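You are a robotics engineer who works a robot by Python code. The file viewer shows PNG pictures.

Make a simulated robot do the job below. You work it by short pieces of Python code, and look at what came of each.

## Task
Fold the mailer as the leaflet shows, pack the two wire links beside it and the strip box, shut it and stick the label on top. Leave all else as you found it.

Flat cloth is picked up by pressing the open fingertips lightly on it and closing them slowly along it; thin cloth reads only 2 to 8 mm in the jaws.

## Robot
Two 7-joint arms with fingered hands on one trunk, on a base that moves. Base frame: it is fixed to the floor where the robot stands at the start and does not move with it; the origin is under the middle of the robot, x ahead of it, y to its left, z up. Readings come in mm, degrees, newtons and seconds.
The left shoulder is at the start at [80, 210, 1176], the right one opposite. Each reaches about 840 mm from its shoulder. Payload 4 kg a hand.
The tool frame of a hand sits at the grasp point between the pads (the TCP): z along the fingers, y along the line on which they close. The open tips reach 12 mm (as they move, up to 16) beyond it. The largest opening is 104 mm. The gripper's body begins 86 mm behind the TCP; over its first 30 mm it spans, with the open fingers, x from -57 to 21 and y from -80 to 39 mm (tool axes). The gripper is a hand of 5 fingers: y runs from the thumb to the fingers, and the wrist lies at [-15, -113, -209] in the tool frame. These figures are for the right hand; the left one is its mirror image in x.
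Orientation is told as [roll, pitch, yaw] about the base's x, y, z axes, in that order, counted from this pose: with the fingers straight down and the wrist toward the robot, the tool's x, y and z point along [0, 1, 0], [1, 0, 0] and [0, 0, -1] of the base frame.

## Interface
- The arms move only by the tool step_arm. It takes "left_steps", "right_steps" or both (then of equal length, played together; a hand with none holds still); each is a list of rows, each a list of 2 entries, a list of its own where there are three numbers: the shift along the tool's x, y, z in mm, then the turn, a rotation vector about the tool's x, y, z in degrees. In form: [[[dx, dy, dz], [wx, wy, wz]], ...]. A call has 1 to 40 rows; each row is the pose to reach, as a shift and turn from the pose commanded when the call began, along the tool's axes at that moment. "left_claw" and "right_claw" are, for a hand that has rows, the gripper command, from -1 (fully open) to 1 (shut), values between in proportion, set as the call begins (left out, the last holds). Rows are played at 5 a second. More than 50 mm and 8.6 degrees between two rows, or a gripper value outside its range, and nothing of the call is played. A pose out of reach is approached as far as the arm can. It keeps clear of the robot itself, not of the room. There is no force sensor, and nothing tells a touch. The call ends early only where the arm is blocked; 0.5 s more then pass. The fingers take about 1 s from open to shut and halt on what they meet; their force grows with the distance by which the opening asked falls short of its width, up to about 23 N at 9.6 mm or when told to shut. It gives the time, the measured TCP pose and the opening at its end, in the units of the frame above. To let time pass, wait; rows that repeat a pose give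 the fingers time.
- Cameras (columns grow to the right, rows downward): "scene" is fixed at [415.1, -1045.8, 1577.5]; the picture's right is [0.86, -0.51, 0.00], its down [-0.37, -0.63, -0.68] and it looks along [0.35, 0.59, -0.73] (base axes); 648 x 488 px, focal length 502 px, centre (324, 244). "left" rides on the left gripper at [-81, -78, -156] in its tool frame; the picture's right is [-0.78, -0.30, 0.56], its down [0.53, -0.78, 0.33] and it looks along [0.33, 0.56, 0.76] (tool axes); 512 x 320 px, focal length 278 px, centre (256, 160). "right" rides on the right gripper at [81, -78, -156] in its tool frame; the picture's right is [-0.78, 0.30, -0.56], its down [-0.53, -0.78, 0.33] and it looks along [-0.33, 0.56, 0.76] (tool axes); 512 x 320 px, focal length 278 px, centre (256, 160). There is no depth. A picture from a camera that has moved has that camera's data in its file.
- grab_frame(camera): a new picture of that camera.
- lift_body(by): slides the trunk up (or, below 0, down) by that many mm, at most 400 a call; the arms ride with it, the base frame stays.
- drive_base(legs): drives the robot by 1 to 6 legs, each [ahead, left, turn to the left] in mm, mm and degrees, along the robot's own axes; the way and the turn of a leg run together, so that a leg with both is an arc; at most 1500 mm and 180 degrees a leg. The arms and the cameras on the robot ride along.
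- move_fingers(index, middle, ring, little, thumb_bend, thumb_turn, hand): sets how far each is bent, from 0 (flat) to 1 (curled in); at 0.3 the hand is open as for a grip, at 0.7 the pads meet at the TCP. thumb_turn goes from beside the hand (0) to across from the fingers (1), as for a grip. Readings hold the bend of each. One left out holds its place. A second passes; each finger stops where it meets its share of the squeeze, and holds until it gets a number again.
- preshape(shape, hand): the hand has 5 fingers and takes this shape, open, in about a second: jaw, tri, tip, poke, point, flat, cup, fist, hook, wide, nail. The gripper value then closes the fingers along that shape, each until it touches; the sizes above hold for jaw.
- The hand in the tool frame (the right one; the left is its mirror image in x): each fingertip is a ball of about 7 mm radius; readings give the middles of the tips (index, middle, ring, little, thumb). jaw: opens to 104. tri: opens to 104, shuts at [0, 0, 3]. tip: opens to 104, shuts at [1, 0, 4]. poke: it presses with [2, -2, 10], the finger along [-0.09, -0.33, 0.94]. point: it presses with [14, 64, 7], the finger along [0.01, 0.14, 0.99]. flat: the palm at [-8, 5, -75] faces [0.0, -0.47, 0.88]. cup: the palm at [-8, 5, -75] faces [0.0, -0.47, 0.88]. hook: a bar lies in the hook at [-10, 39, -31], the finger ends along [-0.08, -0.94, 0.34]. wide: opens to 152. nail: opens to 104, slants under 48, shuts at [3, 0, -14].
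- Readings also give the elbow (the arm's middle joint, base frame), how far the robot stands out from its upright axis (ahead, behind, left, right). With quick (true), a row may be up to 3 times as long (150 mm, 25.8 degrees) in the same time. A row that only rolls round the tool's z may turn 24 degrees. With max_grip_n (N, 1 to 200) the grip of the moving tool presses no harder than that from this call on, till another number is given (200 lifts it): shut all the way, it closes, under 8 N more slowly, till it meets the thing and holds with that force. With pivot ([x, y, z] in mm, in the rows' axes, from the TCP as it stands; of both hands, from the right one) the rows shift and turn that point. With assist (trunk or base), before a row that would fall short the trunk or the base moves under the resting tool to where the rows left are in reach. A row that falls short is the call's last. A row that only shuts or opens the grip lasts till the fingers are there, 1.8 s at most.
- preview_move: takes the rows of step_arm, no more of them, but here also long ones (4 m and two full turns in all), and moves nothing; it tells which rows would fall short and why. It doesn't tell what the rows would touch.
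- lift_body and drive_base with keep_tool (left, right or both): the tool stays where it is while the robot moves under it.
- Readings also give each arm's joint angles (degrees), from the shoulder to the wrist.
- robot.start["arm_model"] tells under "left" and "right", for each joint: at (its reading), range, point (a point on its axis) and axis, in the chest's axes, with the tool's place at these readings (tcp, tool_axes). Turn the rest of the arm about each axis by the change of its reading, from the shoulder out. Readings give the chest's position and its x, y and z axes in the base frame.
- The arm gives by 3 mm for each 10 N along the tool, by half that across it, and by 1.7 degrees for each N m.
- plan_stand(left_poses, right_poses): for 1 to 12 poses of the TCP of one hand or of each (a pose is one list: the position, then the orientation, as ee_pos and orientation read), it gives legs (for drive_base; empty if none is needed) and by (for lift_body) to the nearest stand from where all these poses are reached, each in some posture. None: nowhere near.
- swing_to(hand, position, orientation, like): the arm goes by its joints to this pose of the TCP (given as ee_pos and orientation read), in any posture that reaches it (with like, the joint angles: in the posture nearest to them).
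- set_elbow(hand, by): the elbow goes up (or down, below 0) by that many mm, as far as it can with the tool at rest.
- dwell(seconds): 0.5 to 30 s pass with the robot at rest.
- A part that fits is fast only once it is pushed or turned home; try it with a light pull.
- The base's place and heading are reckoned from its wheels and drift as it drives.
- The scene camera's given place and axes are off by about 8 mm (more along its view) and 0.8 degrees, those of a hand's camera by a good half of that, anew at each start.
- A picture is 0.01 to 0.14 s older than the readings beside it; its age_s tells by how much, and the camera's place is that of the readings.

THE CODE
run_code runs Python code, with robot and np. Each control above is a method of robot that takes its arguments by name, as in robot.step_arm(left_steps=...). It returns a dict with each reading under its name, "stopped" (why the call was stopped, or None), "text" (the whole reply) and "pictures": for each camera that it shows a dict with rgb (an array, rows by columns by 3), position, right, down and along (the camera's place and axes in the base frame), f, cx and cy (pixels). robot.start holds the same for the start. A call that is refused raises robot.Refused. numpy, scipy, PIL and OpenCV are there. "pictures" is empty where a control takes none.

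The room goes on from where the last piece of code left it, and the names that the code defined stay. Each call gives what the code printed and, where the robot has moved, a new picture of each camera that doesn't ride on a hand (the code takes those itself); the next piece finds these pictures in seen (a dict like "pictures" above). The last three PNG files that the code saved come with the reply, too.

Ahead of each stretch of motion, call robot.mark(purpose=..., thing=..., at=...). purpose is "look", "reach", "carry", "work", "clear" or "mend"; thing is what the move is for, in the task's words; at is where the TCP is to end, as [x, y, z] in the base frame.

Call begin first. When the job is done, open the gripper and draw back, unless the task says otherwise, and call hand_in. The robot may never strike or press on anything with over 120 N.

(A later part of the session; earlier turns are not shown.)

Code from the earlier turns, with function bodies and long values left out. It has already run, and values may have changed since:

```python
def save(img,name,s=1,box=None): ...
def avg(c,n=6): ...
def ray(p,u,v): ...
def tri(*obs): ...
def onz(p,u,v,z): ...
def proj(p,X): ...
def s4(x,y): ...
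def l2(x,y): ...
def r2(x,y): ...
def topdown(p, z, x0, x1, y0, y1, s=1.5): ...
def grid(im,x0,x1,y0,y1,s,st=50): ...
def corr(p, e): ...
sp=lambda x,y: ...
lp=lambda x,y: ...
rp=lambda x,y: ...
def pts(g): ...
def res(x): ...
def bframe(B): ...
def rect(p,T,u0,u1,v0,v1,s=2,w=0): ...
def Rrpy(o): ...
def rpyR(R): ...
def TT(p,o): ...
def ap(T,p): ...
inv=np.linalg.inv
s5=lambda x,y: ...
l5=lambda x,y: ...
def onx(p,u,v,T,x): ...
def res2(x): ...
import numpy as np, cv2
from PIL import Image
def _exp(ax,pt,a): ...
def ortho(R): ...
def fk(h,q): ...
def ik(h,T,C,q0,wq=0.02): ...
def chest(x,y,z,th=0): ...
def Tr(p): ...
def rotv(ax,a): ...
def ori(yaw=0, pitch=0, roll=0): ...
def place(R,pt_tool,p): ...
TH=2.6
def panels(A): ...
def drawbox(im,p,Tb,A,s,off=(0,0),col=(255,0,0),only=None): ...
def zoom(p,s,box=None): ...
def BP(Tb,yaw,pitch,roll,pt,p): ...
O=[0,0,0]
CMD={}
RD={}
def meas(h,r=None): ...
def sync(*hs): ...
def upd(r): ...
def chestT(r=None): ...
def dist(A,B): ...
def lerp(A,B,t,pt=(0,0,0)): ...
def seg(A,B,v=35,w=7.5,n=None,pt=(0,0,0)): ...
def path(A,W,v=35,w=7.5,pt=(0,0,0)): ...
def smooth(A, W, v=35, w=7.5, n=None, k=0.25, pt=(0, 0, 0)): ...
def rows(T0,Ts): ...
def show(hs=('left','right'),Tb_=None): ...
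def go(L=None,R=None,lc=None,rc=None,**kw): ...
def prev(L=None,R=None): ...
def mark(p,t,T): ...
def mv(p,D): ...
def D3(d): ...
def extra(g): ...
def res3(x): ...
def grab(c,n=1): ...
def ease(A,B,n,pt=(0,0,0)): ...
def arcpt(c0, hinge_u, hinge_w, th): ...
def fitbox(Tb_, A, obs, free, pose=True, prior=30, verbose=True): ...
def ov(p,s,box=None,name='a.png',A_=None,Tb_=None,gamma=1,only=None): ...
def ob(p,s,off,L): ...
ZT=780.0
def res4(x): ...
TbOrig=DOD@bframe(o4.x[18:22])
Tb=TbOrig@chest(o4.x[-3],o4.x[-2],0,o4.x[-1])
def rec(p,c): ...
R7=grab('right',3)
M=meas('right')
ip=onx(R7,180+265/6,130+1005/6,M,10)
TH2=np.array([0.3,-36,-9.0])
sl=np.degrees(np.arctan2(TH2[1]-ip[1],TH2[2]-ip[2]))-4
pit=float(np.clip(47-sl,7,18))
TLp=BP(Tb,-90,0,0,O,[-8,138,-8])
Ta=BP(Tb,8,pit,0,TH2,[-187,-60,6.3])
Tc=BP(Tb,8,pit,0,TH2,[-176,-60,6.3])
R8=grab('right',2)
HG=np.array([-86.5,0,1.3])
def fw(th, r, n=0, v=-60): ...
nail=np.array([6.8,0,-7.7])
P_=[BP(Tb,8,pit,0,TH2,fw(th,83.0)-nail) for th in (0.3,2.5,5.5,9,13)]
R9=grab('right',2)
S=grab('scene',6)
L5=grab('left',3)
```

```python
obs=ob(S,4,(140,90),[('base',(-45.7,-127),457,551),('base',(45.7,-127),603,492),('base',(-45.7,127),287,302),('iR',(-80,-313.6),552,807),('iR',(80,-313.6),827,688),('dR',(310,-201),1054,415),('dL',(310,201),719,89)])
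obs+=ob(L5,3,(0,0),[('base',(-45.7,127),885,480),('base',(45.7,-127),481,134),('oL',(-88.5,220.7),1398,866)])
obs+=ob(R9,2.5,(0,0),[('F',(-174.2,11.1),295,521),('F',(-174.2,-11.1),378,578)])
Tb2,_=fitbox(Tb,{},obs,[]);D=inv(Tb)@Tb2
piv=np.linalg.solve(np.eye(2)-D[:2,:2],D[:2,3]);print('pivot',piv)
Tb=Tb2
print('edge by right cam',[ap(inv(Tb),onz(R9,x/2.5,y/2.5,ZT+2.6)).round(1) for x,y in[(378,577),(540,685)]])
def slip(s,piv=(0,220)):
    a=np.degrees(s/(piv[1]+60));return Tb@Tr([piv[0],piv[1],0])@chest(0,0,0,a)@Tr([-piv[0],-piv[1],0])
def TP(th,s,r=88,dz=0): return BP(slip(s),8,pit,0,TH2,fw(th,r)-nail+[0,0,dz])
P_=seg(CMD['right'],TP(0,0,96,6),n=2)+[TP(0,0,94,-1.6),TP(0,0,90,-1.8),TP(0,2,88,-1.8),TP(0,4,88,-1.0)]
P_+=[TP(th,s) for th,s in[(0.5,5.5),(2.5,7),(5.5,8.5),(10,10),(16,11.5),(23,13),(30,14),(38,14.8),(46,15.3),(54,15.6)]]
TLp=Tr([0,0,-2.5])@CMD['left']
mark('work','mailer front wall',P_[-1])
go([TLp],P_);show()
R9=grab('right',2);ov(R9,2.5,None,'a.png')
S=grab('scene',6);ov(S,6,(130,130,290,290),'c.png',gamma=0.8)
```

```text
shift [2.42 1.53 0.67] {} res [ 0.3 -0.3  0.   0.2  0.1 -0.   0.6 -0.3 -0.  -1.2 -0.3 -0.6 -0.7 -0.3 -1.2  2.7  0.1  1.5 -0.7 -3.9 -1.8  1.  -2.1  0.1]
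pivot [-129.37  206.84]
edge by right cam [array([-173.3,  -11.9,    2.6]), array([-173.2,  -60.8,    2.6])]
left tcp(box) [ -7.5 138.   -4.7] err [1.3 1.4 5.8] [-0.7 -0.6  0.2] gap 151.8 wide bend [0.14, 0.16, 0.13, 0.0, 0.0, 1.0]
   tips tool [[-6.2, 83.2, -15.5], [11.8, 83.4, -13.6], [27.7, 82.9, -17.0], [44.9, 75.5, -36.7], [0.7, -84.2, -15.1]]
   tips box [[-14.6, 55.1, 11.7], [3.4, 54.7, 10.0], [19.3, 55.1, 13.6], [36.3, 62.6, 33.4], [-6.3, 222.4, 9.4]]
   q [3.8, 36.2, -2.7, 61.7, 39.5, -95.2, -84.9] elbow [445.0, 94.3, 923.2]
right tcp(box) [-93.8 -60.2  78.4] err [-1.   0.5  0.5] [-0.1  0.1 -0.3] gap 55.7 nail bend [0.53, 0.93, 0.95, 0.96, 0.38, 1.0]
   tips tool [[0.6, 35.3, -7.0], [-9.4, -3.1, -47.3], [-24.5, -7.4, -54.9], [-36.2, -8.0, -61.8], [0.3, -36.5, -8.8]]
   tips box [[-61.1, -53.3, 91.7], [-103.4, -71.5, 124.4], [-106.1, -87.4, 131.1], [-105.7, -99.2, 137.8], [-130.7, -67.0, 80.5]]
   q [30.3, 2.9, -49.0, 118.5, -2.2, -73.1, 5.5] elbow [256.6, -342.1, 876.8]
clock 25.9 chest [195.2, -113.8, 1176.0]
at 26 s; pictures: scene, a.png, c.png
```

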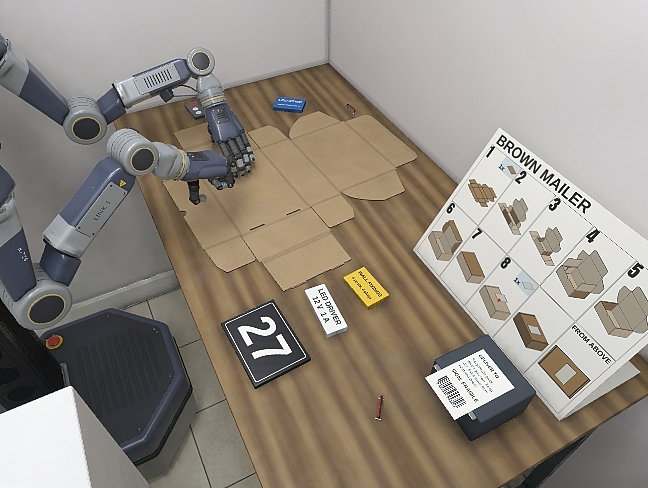

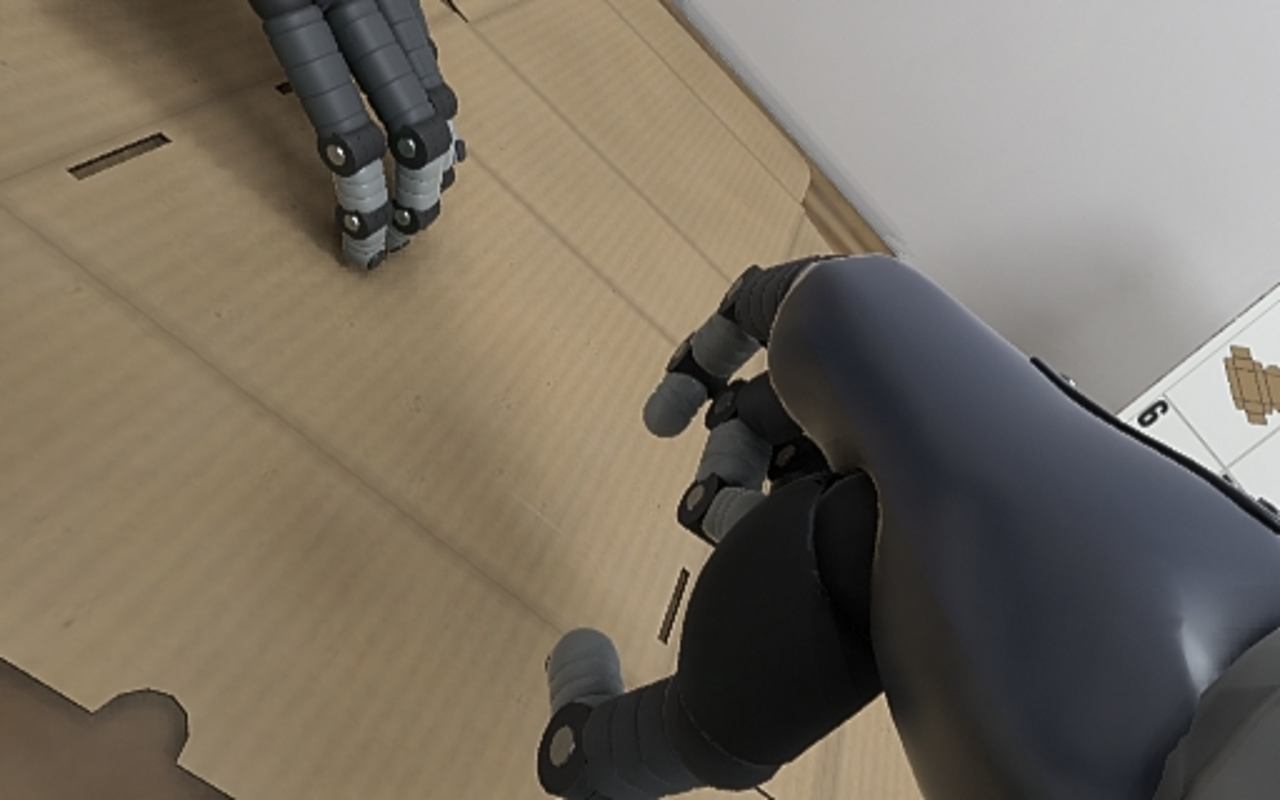

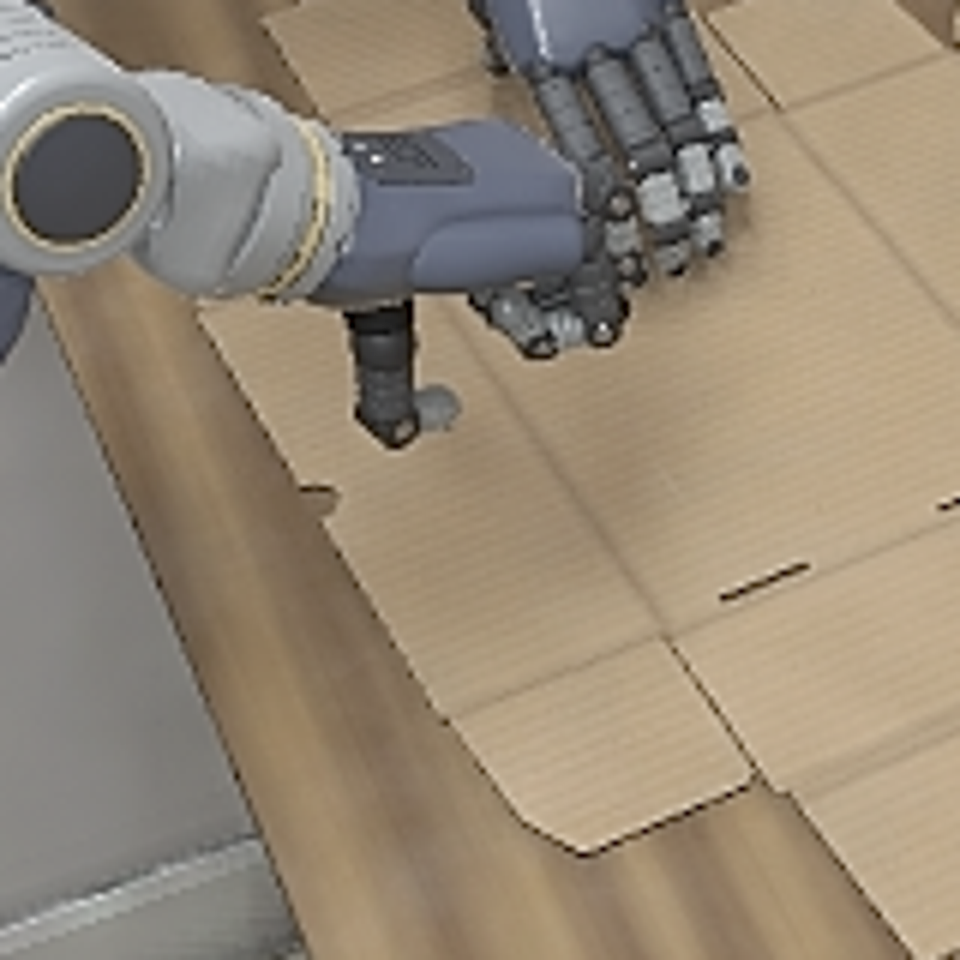

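```python
ov(R9,14,(115,70,195,125),'b.png',gamma=0.7)
obs=ob(S,6,(130,130),[('base',(-45.7,-127),765,582),('eFR',(-157,-212),585,853),('F',(-174.2,-130.3),444,722),('iL',(-80,313.6),262,20)])
obs+=ob(R9,2.5,(0,0),[('F',(-174.2,11.1),92,713),('F',(-174.2,-11.1),178,764),('base',(-45.7,127),119,156),('base',(45.7,-127),674,605)])
Tb,_=fitbox(Tb,{},obs,[]);print(inv(TbOrig)@Tb)
TbN=TbOrig@chest(-25,6,0,1.5)
TL=TbN@inv(Tb)@CMD['left']
n=6
Lp=[lerp(CMD['left'],TL,0.5-0.5*np.cos(np.pi*(i+1)/n)) for i in range(n)]
mark('work','mailer',TL)
go(Lp,None);show(['left'])
S=grab('scene',3);ov(S,4,(100,90,430,330),'c.png',{},TbN)
```

```text
shift [ 2.96 -1.41  1.34] {} res [ -0.1   0.2  -0.2   0.3   0.1   0.2  -0.6  -0.1   0.1   0.1  -0.6  -0.    0.3   0.   19.9 -59.7]
[[ 1.   -0.08  0.   13.73]
 [ 0.08  1.    0.   -0.75]
 [ 0.    0.    1.    0.  ]
 [ 0.    0.    0.    1.  ]]
left tcp(box) [-37.6 147.4  -5.2] err [ 2.2 -0.7  5.3] [-0.8 -0.5  0.3] gap 151.4 wide bend [0.14, 0.16, 0.13, 0.0, 0.0, 1.0]
   tips tool [[-6.2, 83.2, -15.5], [10.5, 82.8, -13.5], [27.7, 82.9, -17.0], [46.4, 76.9, -35.8], [0.7, -84.2, -15.1]]
   tips box [[-50.5, 65.2, 11.4], [-33.8, 64.3, 9.6], [-16.7, 62.9, 13.2], [2.2, 67.6, 32.2], [-30.4, 231.5, 8.7]]
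   q [5.2, 31.3, -3.0, 69.3, 40.0, -99.4, -86.2] elbow [422.7, 100.7, 911.1]
clock 27.6 chest [195.4, -113.6, 1176.0]
at 28 s; pictures: scene, b.png, c.png
```

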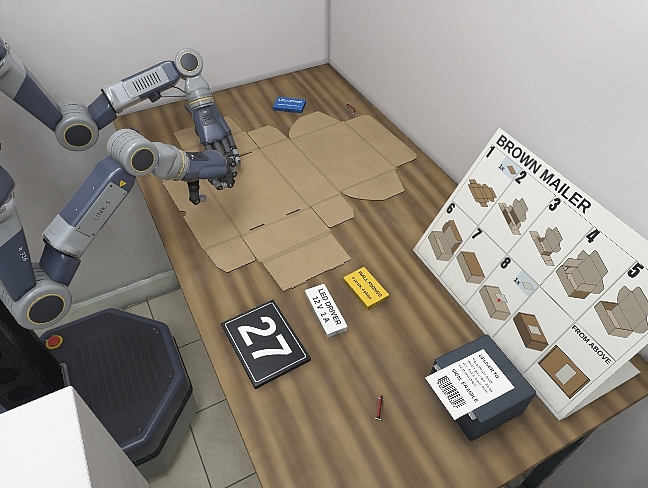

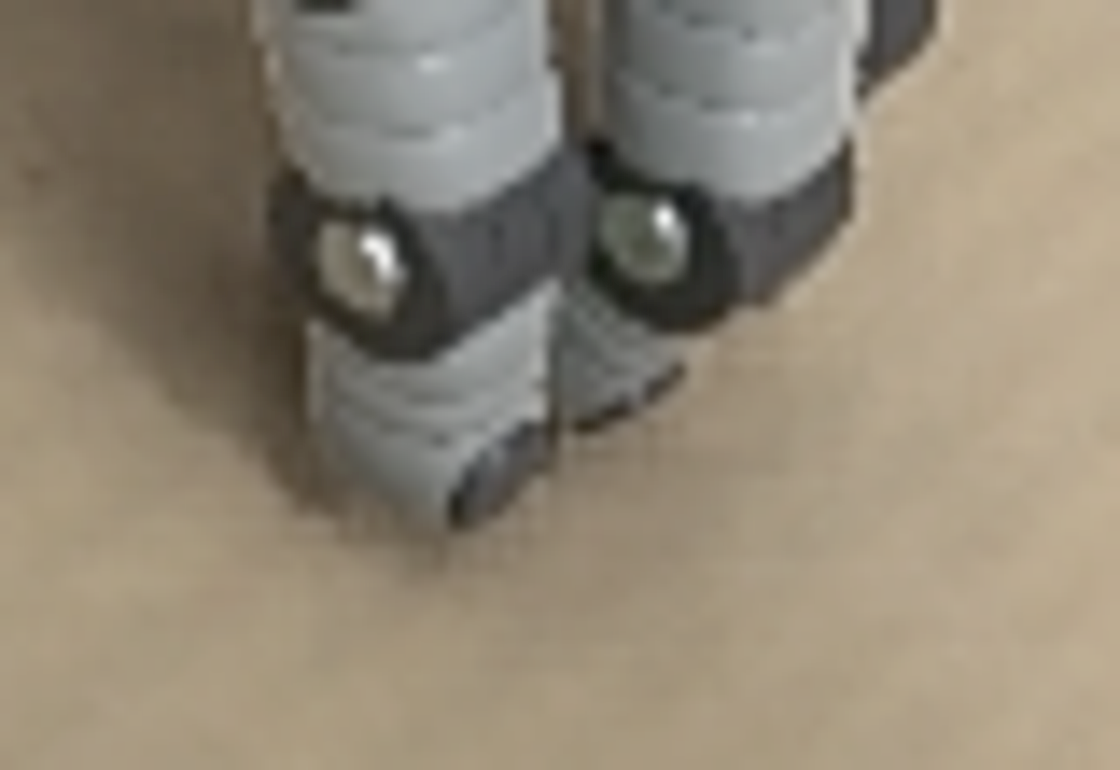

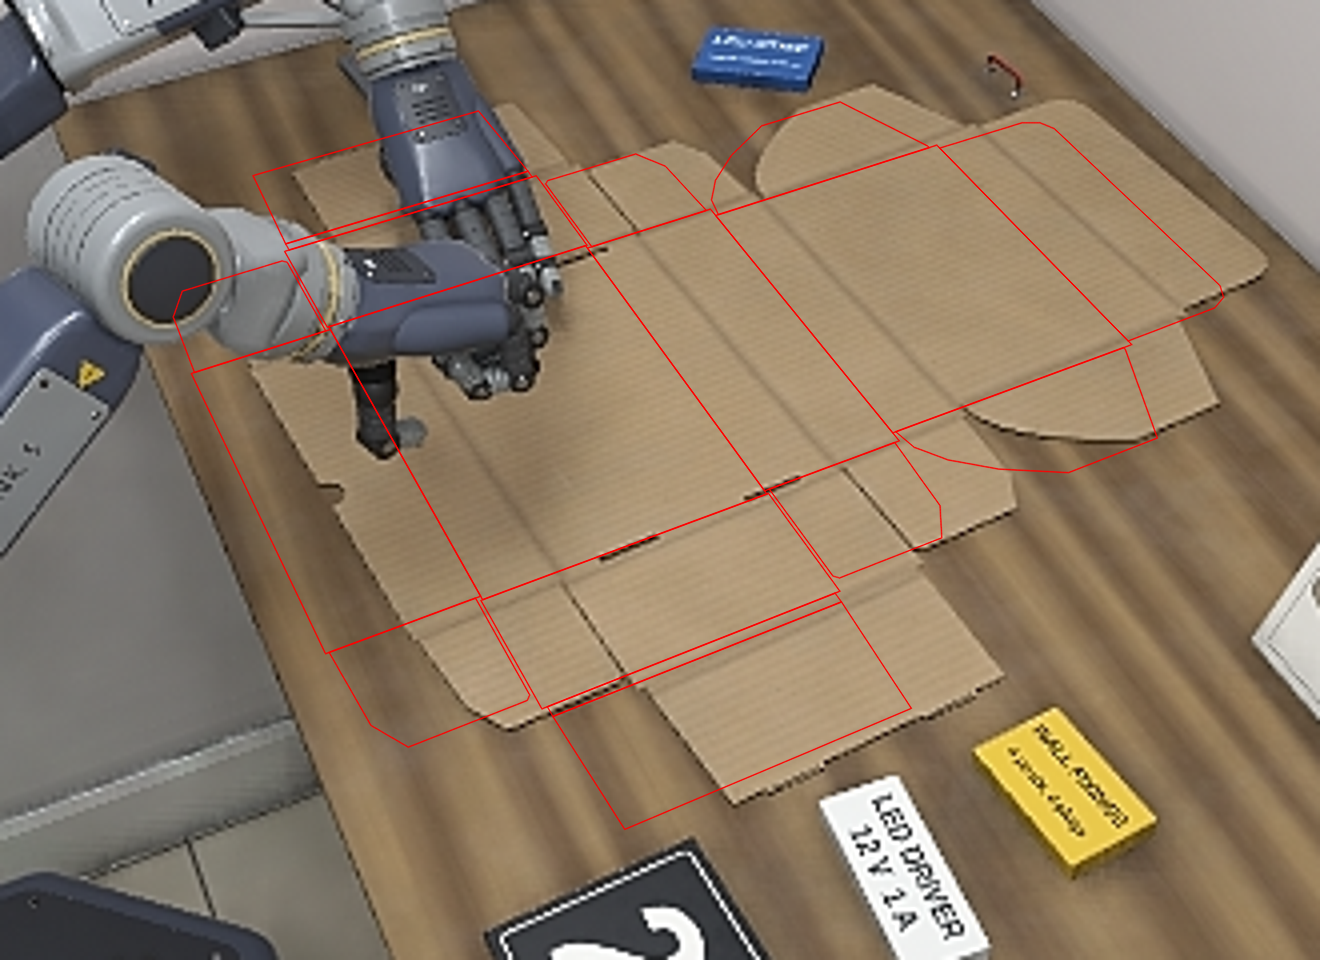

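```python
lib4=r'''
TIPS={'jaw':[[6,58,3],[-11,59,4],[-28,60,0],[-43,57,-19],[0,-60,2]],
 'shut':[[6,7,4],[-11,7,4],[-27,8,0],[-42,10,-12],[0,-8,3]],
 'tipopen':[[1,58,3],[-9,-3,-44],[-24,-7,-50],[-36,-9,-55],[0,-59,2]],
 'nail56':[[0.6,35.3,-7],[-9,-3,-47],[-24,-7,-55],[-36,-8,-62],[0.3,-36,-9]],
 'nail44':[[0.8,29.4,-13.7],[-9,-3,-47],[-24,-7,-55],[-36,-8,-62],[1.2,-30.4,-15.2]],
 'wide':[[6,82,-13],[-11,82,-12],[-28,81,-15],[-45,74,-33],[0,-82,-13]],
 'flat':[[8,103,-22],[-11,106,-19],[-30,103,-23],[-52,85,-38],[42,15,-50]]}
MCPS=np.array([[6,18,-82],[-12,21,-86],[-29,19,-85],[-44,12,-82.]])
FL=[(46,25,21),(48,27,22),(46,26,21),(38,20,19)]
def finger(m,tip,L):
    d=np.array(tip,float)-m;r=np.hypot(d[1],d[2]);ang=np.arctan2(d[1],d[2])
    def ch(b):
        a=np.array([0,-b,-1.7*b]);P=np.cumsum(np.array(L)[:,None]*np.c_[np.sin(a),np.cos(a)],0);return P
    bs=np.linspace(0,1.9,96);b=bs[np.argmin([abs(np.linalg.norm(ch(b)[-1])-r) for b in bs])]
    P=ch(b);a=ang-np.arctan2(*P[-1]);c,s=np.cos(a),np.sin(a)
    P=np.c_[P[:,0]*c+P[:,1]*s,-P[:,0]*s+P[:,1]*c]
    J=[m]+[m+[d[0]*f,*p] for p,f in zip(P[:2],(.5,.8))]+[np.array(tip,float)];return J
_HS={}
def hand(h,tips):
    key=(h,str(tips))
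    if key in _HS: return _HS[key]
    if isinstance(tips,str): tips=np.array(TIPS[tips],float)
    else:
        tips=np.array(tips,float)
        if h=='left': tips=tips*[-1,1,1]
    S=[]
    def chain(J,Rr,nm):
        for i in range(len(J)-1):
            for t in(0,.33,.66): S.append((*(J[i]*(1-t)+J[i+1]*t),Rr[i]*(1-t)+Rr[i+1]*t,nm))
        S.append((*J[-1],Rr[-1],nm+'tip'))
    for i,nm in enumerate(['index','middle','ring','little']): chain(finger(MCPS[i],tips[i],FL[i]),[11,9.5,8.5,7.2],nm)
    b=np.array([3,-29,-94.]);t=tips[4]
    if t[0]>20: J=[b+[10,0,0],b+(t-b)*.45+[12,0,0],b+(t-b)*.75+[5,0,0],t]
    else: J=finger(b*[1,-1,1],t*[1,-1,1],(44,33,25));J=[j*[1,-1,1] for j in J]
    chain(J,[17,14,11,8],'thumb')
    for x in(4,-12,-28,-42): S.append((x,20-(4 if x<-40 else 0),-87,15,'knuckle'))
    for x in(2,-18,-38): S+= [(x,-3,-98,19,'palm'),(x*0.8-2,-25,-110,22,'palm')]
    S+=[(-15,-45,-122,32,'heel'),(-15,-62,-142,39,'flange'),(-15,-84,-170,44,'flange'),(-32,-113,-209,46,'wrist'),(2,-113,-209,46,'wrist'),(83,-80,-166,23,'cam'),(88,-92,-184,23,'cam'),(50,-88,-178,15,'cam')]
    C=np.array([s[:3] for s in S],float);Rr=np.array([s[3] for s in S],float)
    if h=='left': C=C*[-1,1,1]
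    _HS[key]=(C,Rr,np.array([s[4] for s in S]));return _HS[key]
def pdist(X,T,P):
    Q=ap(inv(T),X);poly=P[:,:2];n=len(poly);d=np.full(len(Q),1e9);pos=np.ones(len(Q),bool);neg=pos.copy()
    for i in range(n):
        a,b=poly[i],poly[(i+1)%n];e=b-a;t=np.clip((Q[:,:2]-a)@e/(e@e),0,1)
        d=np.minimum(d,np.linalg.norm(Q[:,:2]-a-t[:,None]*e,axis=1));cr=e[0]*(Q[:,1]-a[1])-e[1]*(Q[:,0]-a[0]);pos&=cr>=0;neg&=cr<=0
    d[pos|neg]=0;return np.hypot(d,Q[:,2])-TH/2
OBJ={'plate':((-125,-400),(56,74),12),'driver':((8,-392),(28,56),20),'fix':((108,-385),(30,46),20),'remote':((0,385),(22,48),12),'strip':((250,285),(50,50),18),'printer':((175,-650),(85,85),100),'leaflet':((360,-560),(112,215),330)}
def clear(h,T,tips,A_=None,Tb_=None,lim=8,skip=()):
    C,Rr,N=hand(h,tips);X=ap(T,C);out={}
    def put(k,d):
        i=np.argmin(d)
        if d[i]<lim and k not in skip: out[k]=(str(N[i]),round(float(d[i]),1))
    if A_ is not None:
        for n,(Tp,P) in panels(A_).items(): put(n,pdist(X,(Tb if Tb_ is None else Tb_)@Tp,P)-Rr)
    Q=ap(inv(TbOrig),X)
    put('table',np.where(Q[:,2]>0,np.hypot(np.clip(-223-Q[:,0],0,None),Q[:,2]),np.clip(-223-Q[:,0],0,None))-Rr)
    put('wallL',465-Q[:,1]-Rr);put('wallB',465-Q[:,0]-Rr)
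    for k,(c,hs,ht) in OBJ.items():
        d=np.clip(np.abs(Q[:,:2]-c)-hs,0,None);put(k,np.hypot(np.linalg.norm(d,axis=1),np.clip(Q[:,2]-ht,0,None))-Rr)
    return out
def hh(TL,tl,TR,tr):
    a,ra,na=hand('left',tl);b,rb,nb=hand('right',tr)
    D=np.linalg.norm(ap(TL,a)[:,None]-ap(TR,b)[None],axis=2)-ra[:,None]-rb[None]
    i,j=np.unravel_index(np.argmin(D),D.shape);return round(float(D[i,j])),str(na[i]),str(nb[j])
def track(h,P,C=None,q=None,every=1):
    q=np.array(RD['r'][h+'_joint angles']) if q is None else q;C=chestT() if C is None else C;out=[]
    for i,T in enumerate(P):
        q,e,J=ik(h,T,C,q);out.append((q,e,J))
        if i%every==0 or i==len(P)-1: print('  ',h,i,'e',round(e,1),q.round(0),'elb',J[3].round(0),'wr',J[5].round(0))
    return out
def drawhand(im,p,h,T,tips,s,off=(0,0),col=(0,255,0)):
    C,Rr,N=hand(h,tips)
    for X,r in zip(ap(T,C),Rr):
        z=(X-p['position'])@p['along']
        if z>40: cv2.circle(im,tuple(((proj(p,X)-off)*s).astype(int)),int(r*p['f']*s/z),col,1,cv2.LINE_AA)
    return im
'''
open('lib4.py','w').write(lib4);exec(lib4)
S=grab('scene',3);im=zoom(S,5,(60,30,300,240))
for h in('left','right'): drawhand(im,S,h,meas(h),RD['r'][h+'_fingertips'],5,(60,30))
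Image.fromarray(im).save('a.png')
L6=grab('left',2);ov(L6,2.5,None,'b.png',{})
b=(-260,480,-950,480);Image.fromarray(grid(rect(S,TbOrig,*b,1.05,w=10),*b,1.05,100)).save('c.png')
```

```text
at 28 s; pictures: a.png, b.png, c.png
```

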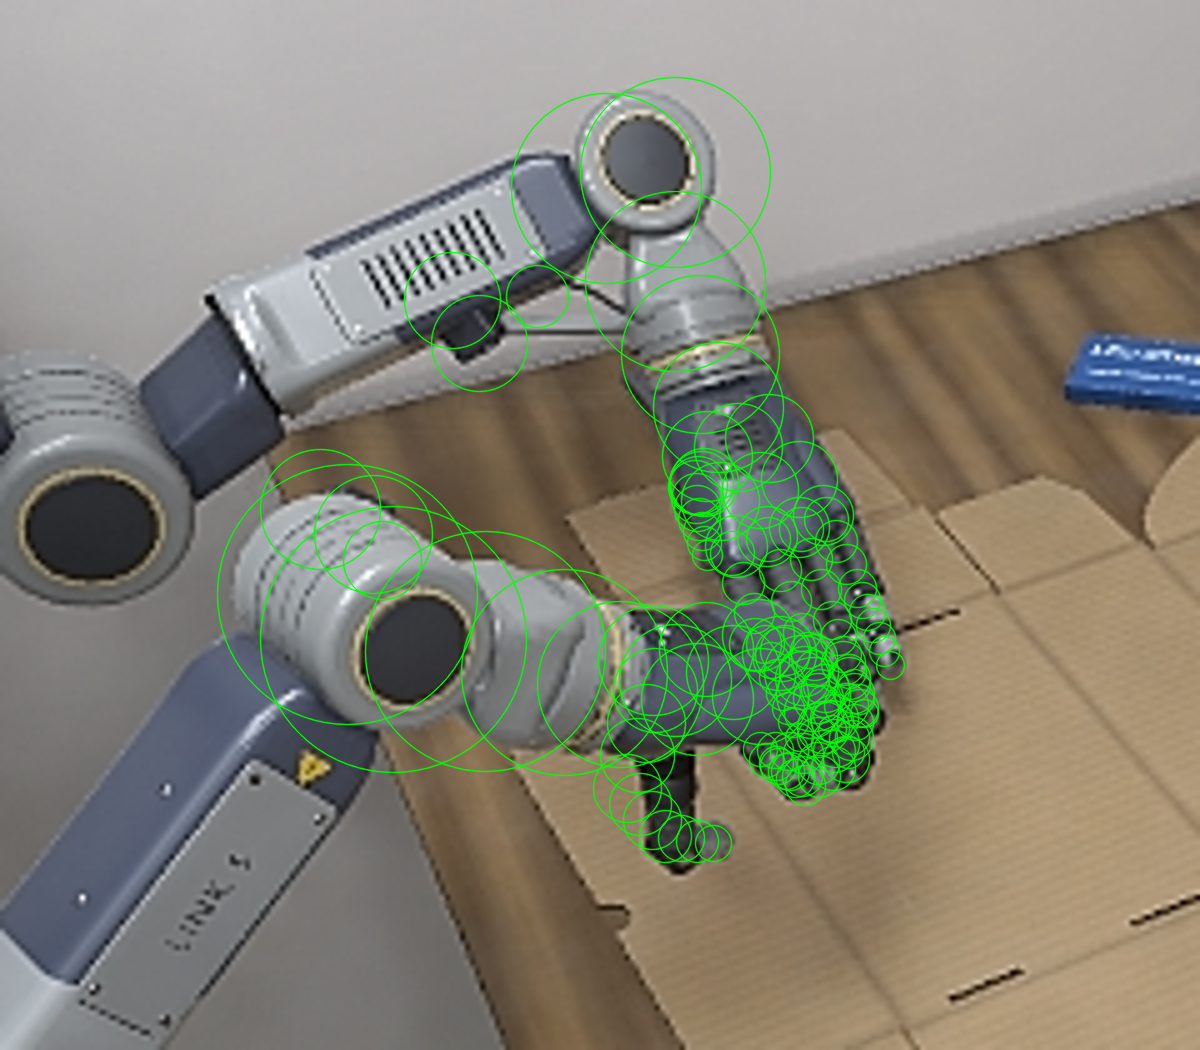

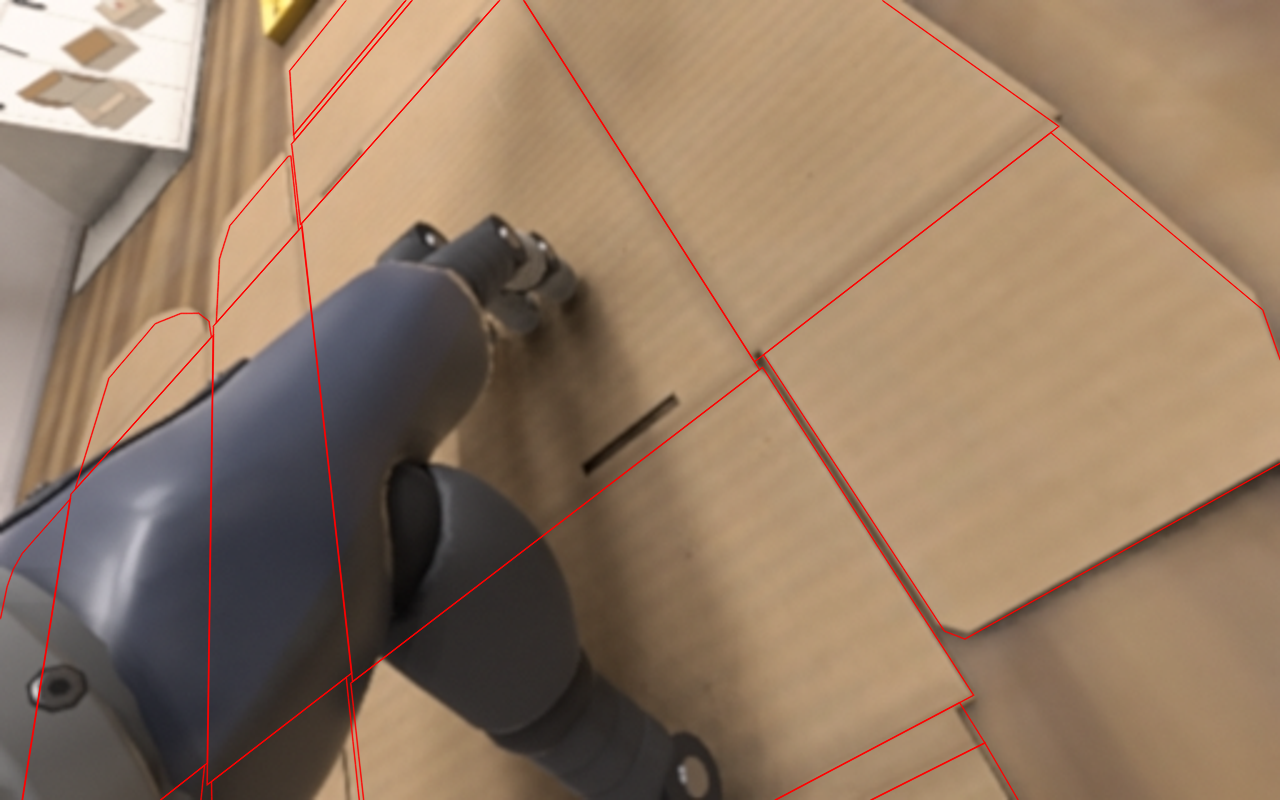

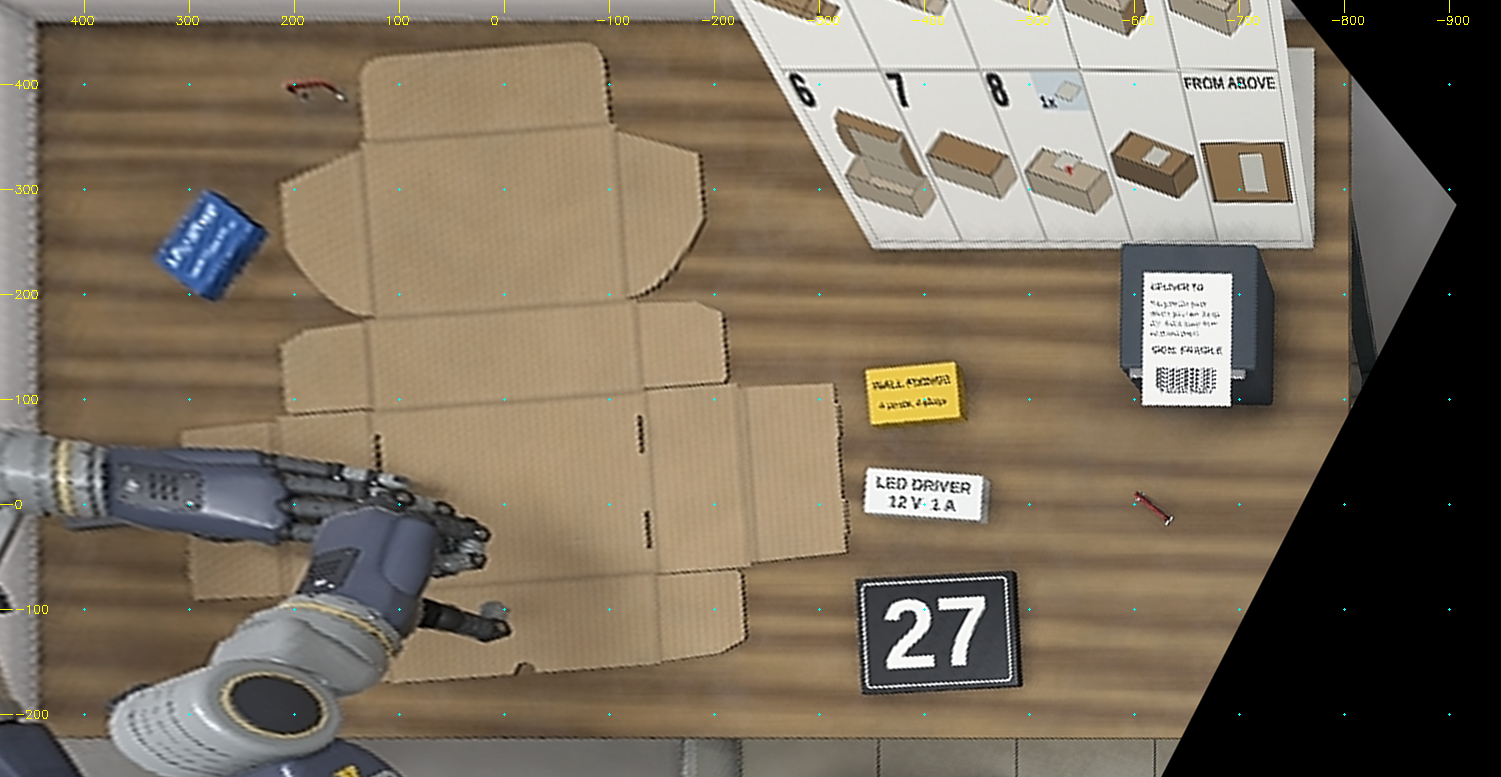

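```python
lib4=lib4.replace("put('wallL',465","put('wallL',443").replace("(-15,-62,-142,39,'flange'),(-15,-84,-170,44,'flange'),(-32,-113,-209,46,'wrist'),(2,-113,-209,46,'wrist')","(-15,-62,-142,34,'flange'),(-15,-84,-170,38,'flange'),(-30,-113,-209,38,'wrist'),(0,-113,-209,38,'wrist')").replace("(-15,-45,-122,32,'heel')","(-15,-45,-122,28,'heel')")
open('lib4.py','w').write(lib4);exec(lib4)
IX=np.array([0.6,35.3,-7.0]);IXL=IX*[-1,1,1]
TRk=BP(Tb,-4,-6,0,IX,[102,-262,24]);TLk=BP(Tb,-8,-6,0,IXL,[102,262,38])
Lp=smooth(CMD['left'],[Tr([0,0,35])@CMD['left'],BP(Tb,-30,-3,0,IXL,[75,225,58]),TLk],w=8)
Rp=smooth(CMD['right'],[BP(Tb,2,2,0,IX,[40,-220,70]),TRk],n=len(Lp))
print(len(Lp),len(Rp))
for i,(a,b) in enumerate(zip(Lp,Rp)): print(i,clear('left',a,'wide',{}),clear('right',b,'nail56',{}),hh(a,'wide',b,'nail56'))
track('left',Lp,every=4);track('right',Rp,every=4);prev(Lp,Rp)
```

```text
12 12
0 {} {} (139, 'indextip', 'indextip')
1 {} {} (165, 'indextip', 'indextip')
2 {} {} (195, 'indextip', 'index')
3 {} {} (227, 'indextip', 'index')
4 {} {} (260, 'indextip', 'index')
5 {} {} (271, 'cam', 'cam')
6 {} {} (281, 'cam', 'cam')
7 {} {} (291, 'cam', 'cam')
8 {} {} (299, 'cam', 'cam')
9 {} {} (305, 'cam', 'cam')
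10 {} {} (308, 'cam', 'cam')
11 {} {} (312, 'cam', 'cam')
   left 0 e 0.0 [   6.   33.   -4.   72.   40. -102.  -81.] elb [429. 101. 912.] wr [ 714.   96. 1007.]
   left 4 e 0.0 [  8.  31.   1.  79.  31. -94. -59.] elb [424. 103. 910.] wr [ 698.  130. 1031.]
   left 8 e 0.0 [  7.  32.   4.  80.  18. -85. -34.] elb [427.  99. 911.] wr [ 694.  136. 1043.]
   left 11 e 0.0 [  4.  34.   5.  76.   4. -79. -13.] elb [435.  94. 916.] wr [ 710.  126. 1035.]
   right 0 e 0.0 [ 32.   6. -47. 116.   2. -74.   4.] elb [ 268. -350.  877.] wr [ 510. -287. 1044.]
   right 4 e 0.0 [ 36.  19. -41. 104.  13. -75.   1.] elb [ 318. -389.  888.] wr [ 571. -353. 1046.]
   right 8 e 0.0 [ 35.  32. -37.  85.  20. -74.  -0.] elb [ 370. -427.  915.] wr [ 642. -413. 1040.]
   right 11 e 0.0 [ 29.  44. -34.  62.  23. -69.   2.] elb [ 423. -440.  950.] wr [ 715. -438. 1021.]
left every row is in reach
left fingertips at the last pose, as now bent (base frame): [[881.0, 84.0, 822.0], [882.0, 101.0, 820.0], [885.0, 118.0, 824.0], [883.0, 137.0, 844.0], [716.0, 111.0, 839.0]]
right every row is in reach
right fingertips at the last pose, as now bent (base frame): [[841.0, -429.0, 806.0], [806.0, -436.0, 848.0], [803.0, -451.0, 857.0], [802.0, -462.0, 864.0], [770.0, -425.0, 814.0]]
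at 28 s; pictures: scene
```

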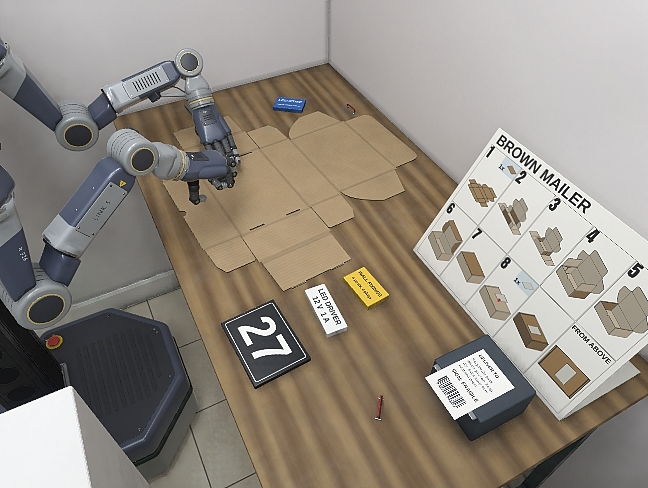

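```python
mark('reach','mailer wings',TRk)
go(Lp,Rp)
upd(robot.preshape(shape='nail',hand='left'))
TLd=BP(Tb,-4,-6,0,IXL,[99,262,6.0]);TRd=BP(Tb,-4,-6,0,IX,[99,-262,6.0])
go([CMD['left']]*2+ease(CMD['left'],TLd,4),ease(CMD['right'],TRd,6),lc=1-2*56/104);show()
def hooks(T): 
    return [place(TLd[:3,:3],IXL,ap(T,[89.5,262,6.0])),place(TRd[:3,:3],IX,ap(T,[89.5,-262,6.0]))]
Tm=TbOrig@chest(-25,6,0,0.5)
W=[hooks(Tb),hooks(lerp(Tb,Tm,.33)),hooks(lerp(Tb,Tm,.66)),hooks(Tm)]
mark('work','mailer',W[-1][1])
go([w[0] for w in W],[w[1] for w in W]);show()
S=grab('scene',3);ov(S,4,(100,90,430,330),'c.png',{},Tm)
R9=grab('right',2);ov(R9,2.5,None,'a.png',{},Tm)
```

```text
left tcp(box) [ 63.8 264.7   5.6] err [ 0.5 -0.4  2.9] [-0.  -0.1 -0. ] gap 55.7 nail bend [0.54, 0.93, 0.95, 0.96, 0.38, 1.0]
   tips tool [[-0.6, 35.2, -8.0], [9.4, -4.6, -47.7], [24.8, -7.1, -55.5], [37.1, -8.0, -62.3], [-0.3, -37.0, -9.2]]
   tips box [[99.5, 261.6, 9.9], [64.8, 274.1, 53.5], [64.2, 289.5, 61.5], [64.9, 301.8, 68.4], [28.0, 266.9, 18.6]]
   q [2.8, 30.3, 6.0, 75.0, 1.5, -74.3, -8.7] elbow [418.0, 85.5, 909.9]
right tcp(box) [  62.9 -259.6    3.5] err [-0.3  0.5  0.8] [-0.1 -0.1 -0. ] gap 55.7 nail bend [0.53, 0.93, 0.95, 0.96, 0.38, 1.0]
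   tips tool [[0.6, 35.3, -7.0], [-9.4, -3.1, -47.3], [-24.5, -7.4, -54.9], [-36.2, -8.0, -61.8], [0.3, -36.5, -8.8]]
   tips box [[98.7, -261.5, 6.8], [64.0, -269.0, 50.9], [59.5, -283.8, 58.9], [58.8, -295.4, 65.9], [27.6, -256.8, 16.0]]
   q [29.8, 42.3, -36.3, 62.8, 22.3, -67.2, 2.5] elbow [415.0, -440.3, 946.4]
clock 33.5 chest [196.0, -113.0, 1176.9]
left tcp(box) [ 33.  268.5   3.6] err [-0.   0.3  0.9] [-0.  -0.3 -0. ] gap 55.7 nail bend [0.53, 0.93, 0.95, 0.96, 0.38, 1.0]
   tips tool [[-0.6, 35.2, -8.0], [9.4, -4.6, -47.7], [24.8, -7.1, -55.5], [37.1, -8.0, -62.3], [-0.3, -37.0, -9.2]]
   tips box [[68.7, 265.4, 8.1], [33.8, 277.9, 51.5], [33.2, 293.3, 59.5], [33.8, 305.6, 66.4], [-2.9, 270.7, 16.4]]
   q [2.8, 24.9, 6.2, 82.8, 2.1, -76.6, -9.0] elbow [393.6, 87.3, 894.4]
right tcp(box) [  -2.3 -255.1    3.3] err [-0.2  0.7  0.6] [-0.1 -0.2 -0.2] gap 55.6 nail bend [0.54, 0.93, 0.95, 0.96, 0.38, 1.0]
   tips tool [[0.6, 35.3, -7.0], [-9.4, -3.1, -47.3], [-24.5, -7.4, -54.9], [-36.2, -8.0, -61.8], [0.3, -36.5, -8.8]]
   tips box [[33.4, -257.1, 6.7], [-1.3, -264.5, 50.7], [-5.9, -279.3, 58.7], [-6.7, -291.0, 65.7], [-37.6, -252.2, 15.7]]
   q [38.6, 30.8, -39.1, 80.7, 18.6, -73.2, 1.4] elbow [358.1, -429.8, 910.8]
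clock 34.8 chest [194.1, -113.6, 1176.2]
at 35 s; pictures: scene, c.png, a.png
```

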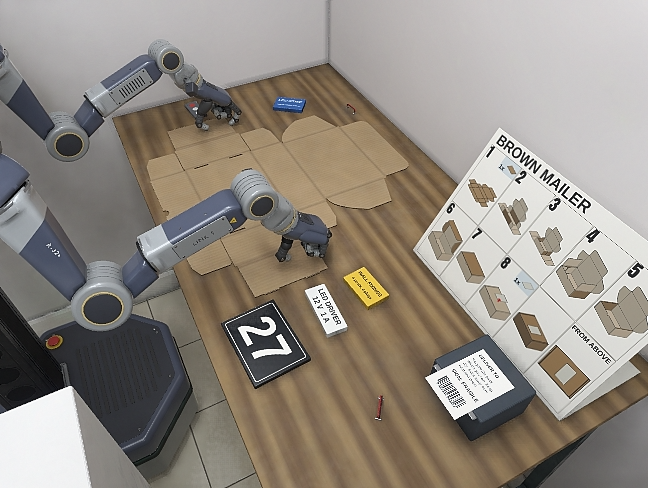

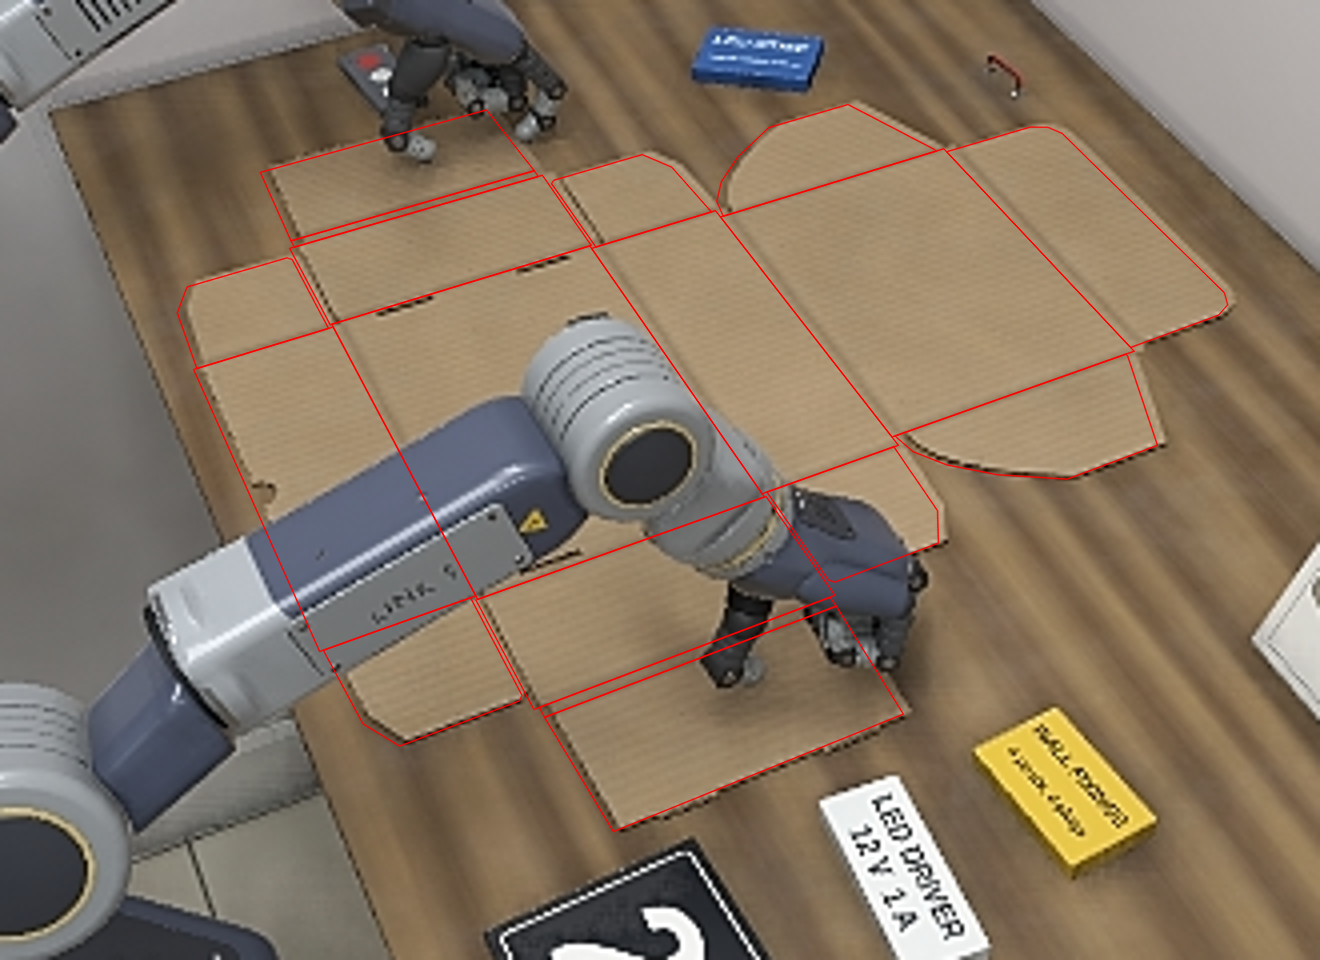

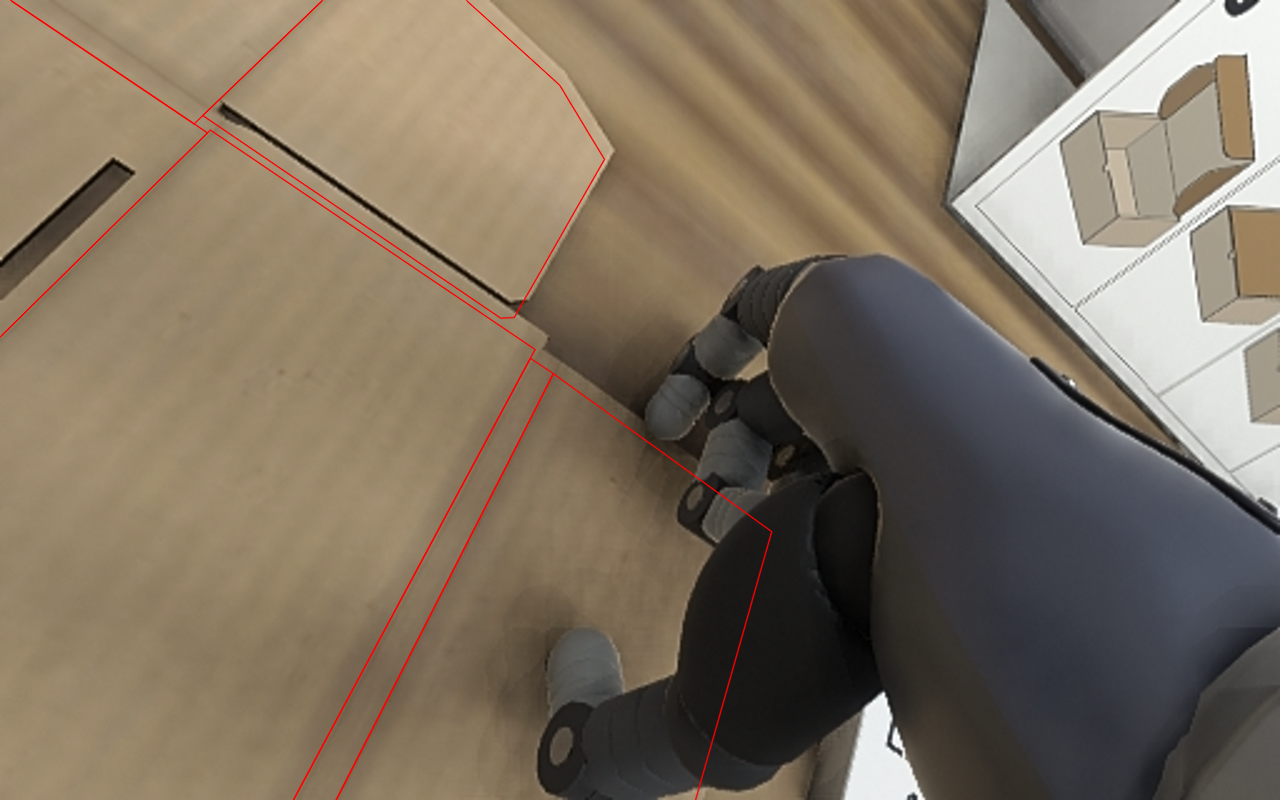

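```python
Tm2=TbOrig@chest(-91.5,11,0,0.0)
W=[hooks(lerp(Tm,Tm2,t)) for t in(0.15,0.38,0.62,0.85,1)]
mark('work','mailer',W[-1][1])
go([w[0] for w in W],[w[1] for w in W])
Tb=TbOrig@chest(-88,10,0,0.0)
S=grab('scene',3);ov(S,4,(100,90,430,330),'c.png',{})
R9=grab('right',2);ov(R9,2.5,None,'a.png',{})
L6=grab('left',2);ov(L6,2.5,None,'b.png',{})
TLhold=BP(Tb,-35,0,0,O,[10,70,8.5])
def RF(th,r=72,n=8.5,v=-85,yaw=28): return BP(Tb,yaw,np.interp(th,[0,60,115],[33,18,8]),0,TH2,fw(th,r,n,v))
for th in(0,15,30,45,60,75,90,105,115):
    print(th,clear('right',RF(th),'nail56',{'F':th}),clear('left',TLhold,'tipopen',{'F':th},skip=('base','table'),lim=20),hh(TLhold,'tipopen',RF(th),'nail56'))
```

```text
0 {'F': ('thumb', -7.2)} {} (116, 'cam', 'index')
15 {'F': ('thumb', -4.4)} {} (103, 'cam', 'index')
30 {'F': ('thumb', -1.5)} {} (92, 'cam', 'index')
45 {'F': ('thumbtip', -0.8)} {} (85, 'cam', 'index')
60 {'F': ('thumbtip', -0.8)} {} (80, 'cam', 'knuckle')
75 {'F': ('thumbtip', -0.8)} {} (78, 'cam', 'knuckle')
90 {'F': ('thumbtip', -0.8)} {} (81, 'cam', 'knuckle')
105 {'F': ('thumbtip', -0.8)} {} (71, 'cam', 'cam')
115 {'F': ('thumbtip', -0.8)} {'F': ('thumb', 7.6)} (61, 'cam', 'cam')
at 36 s; pictures: scene, c.png, a.png, b.png
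```

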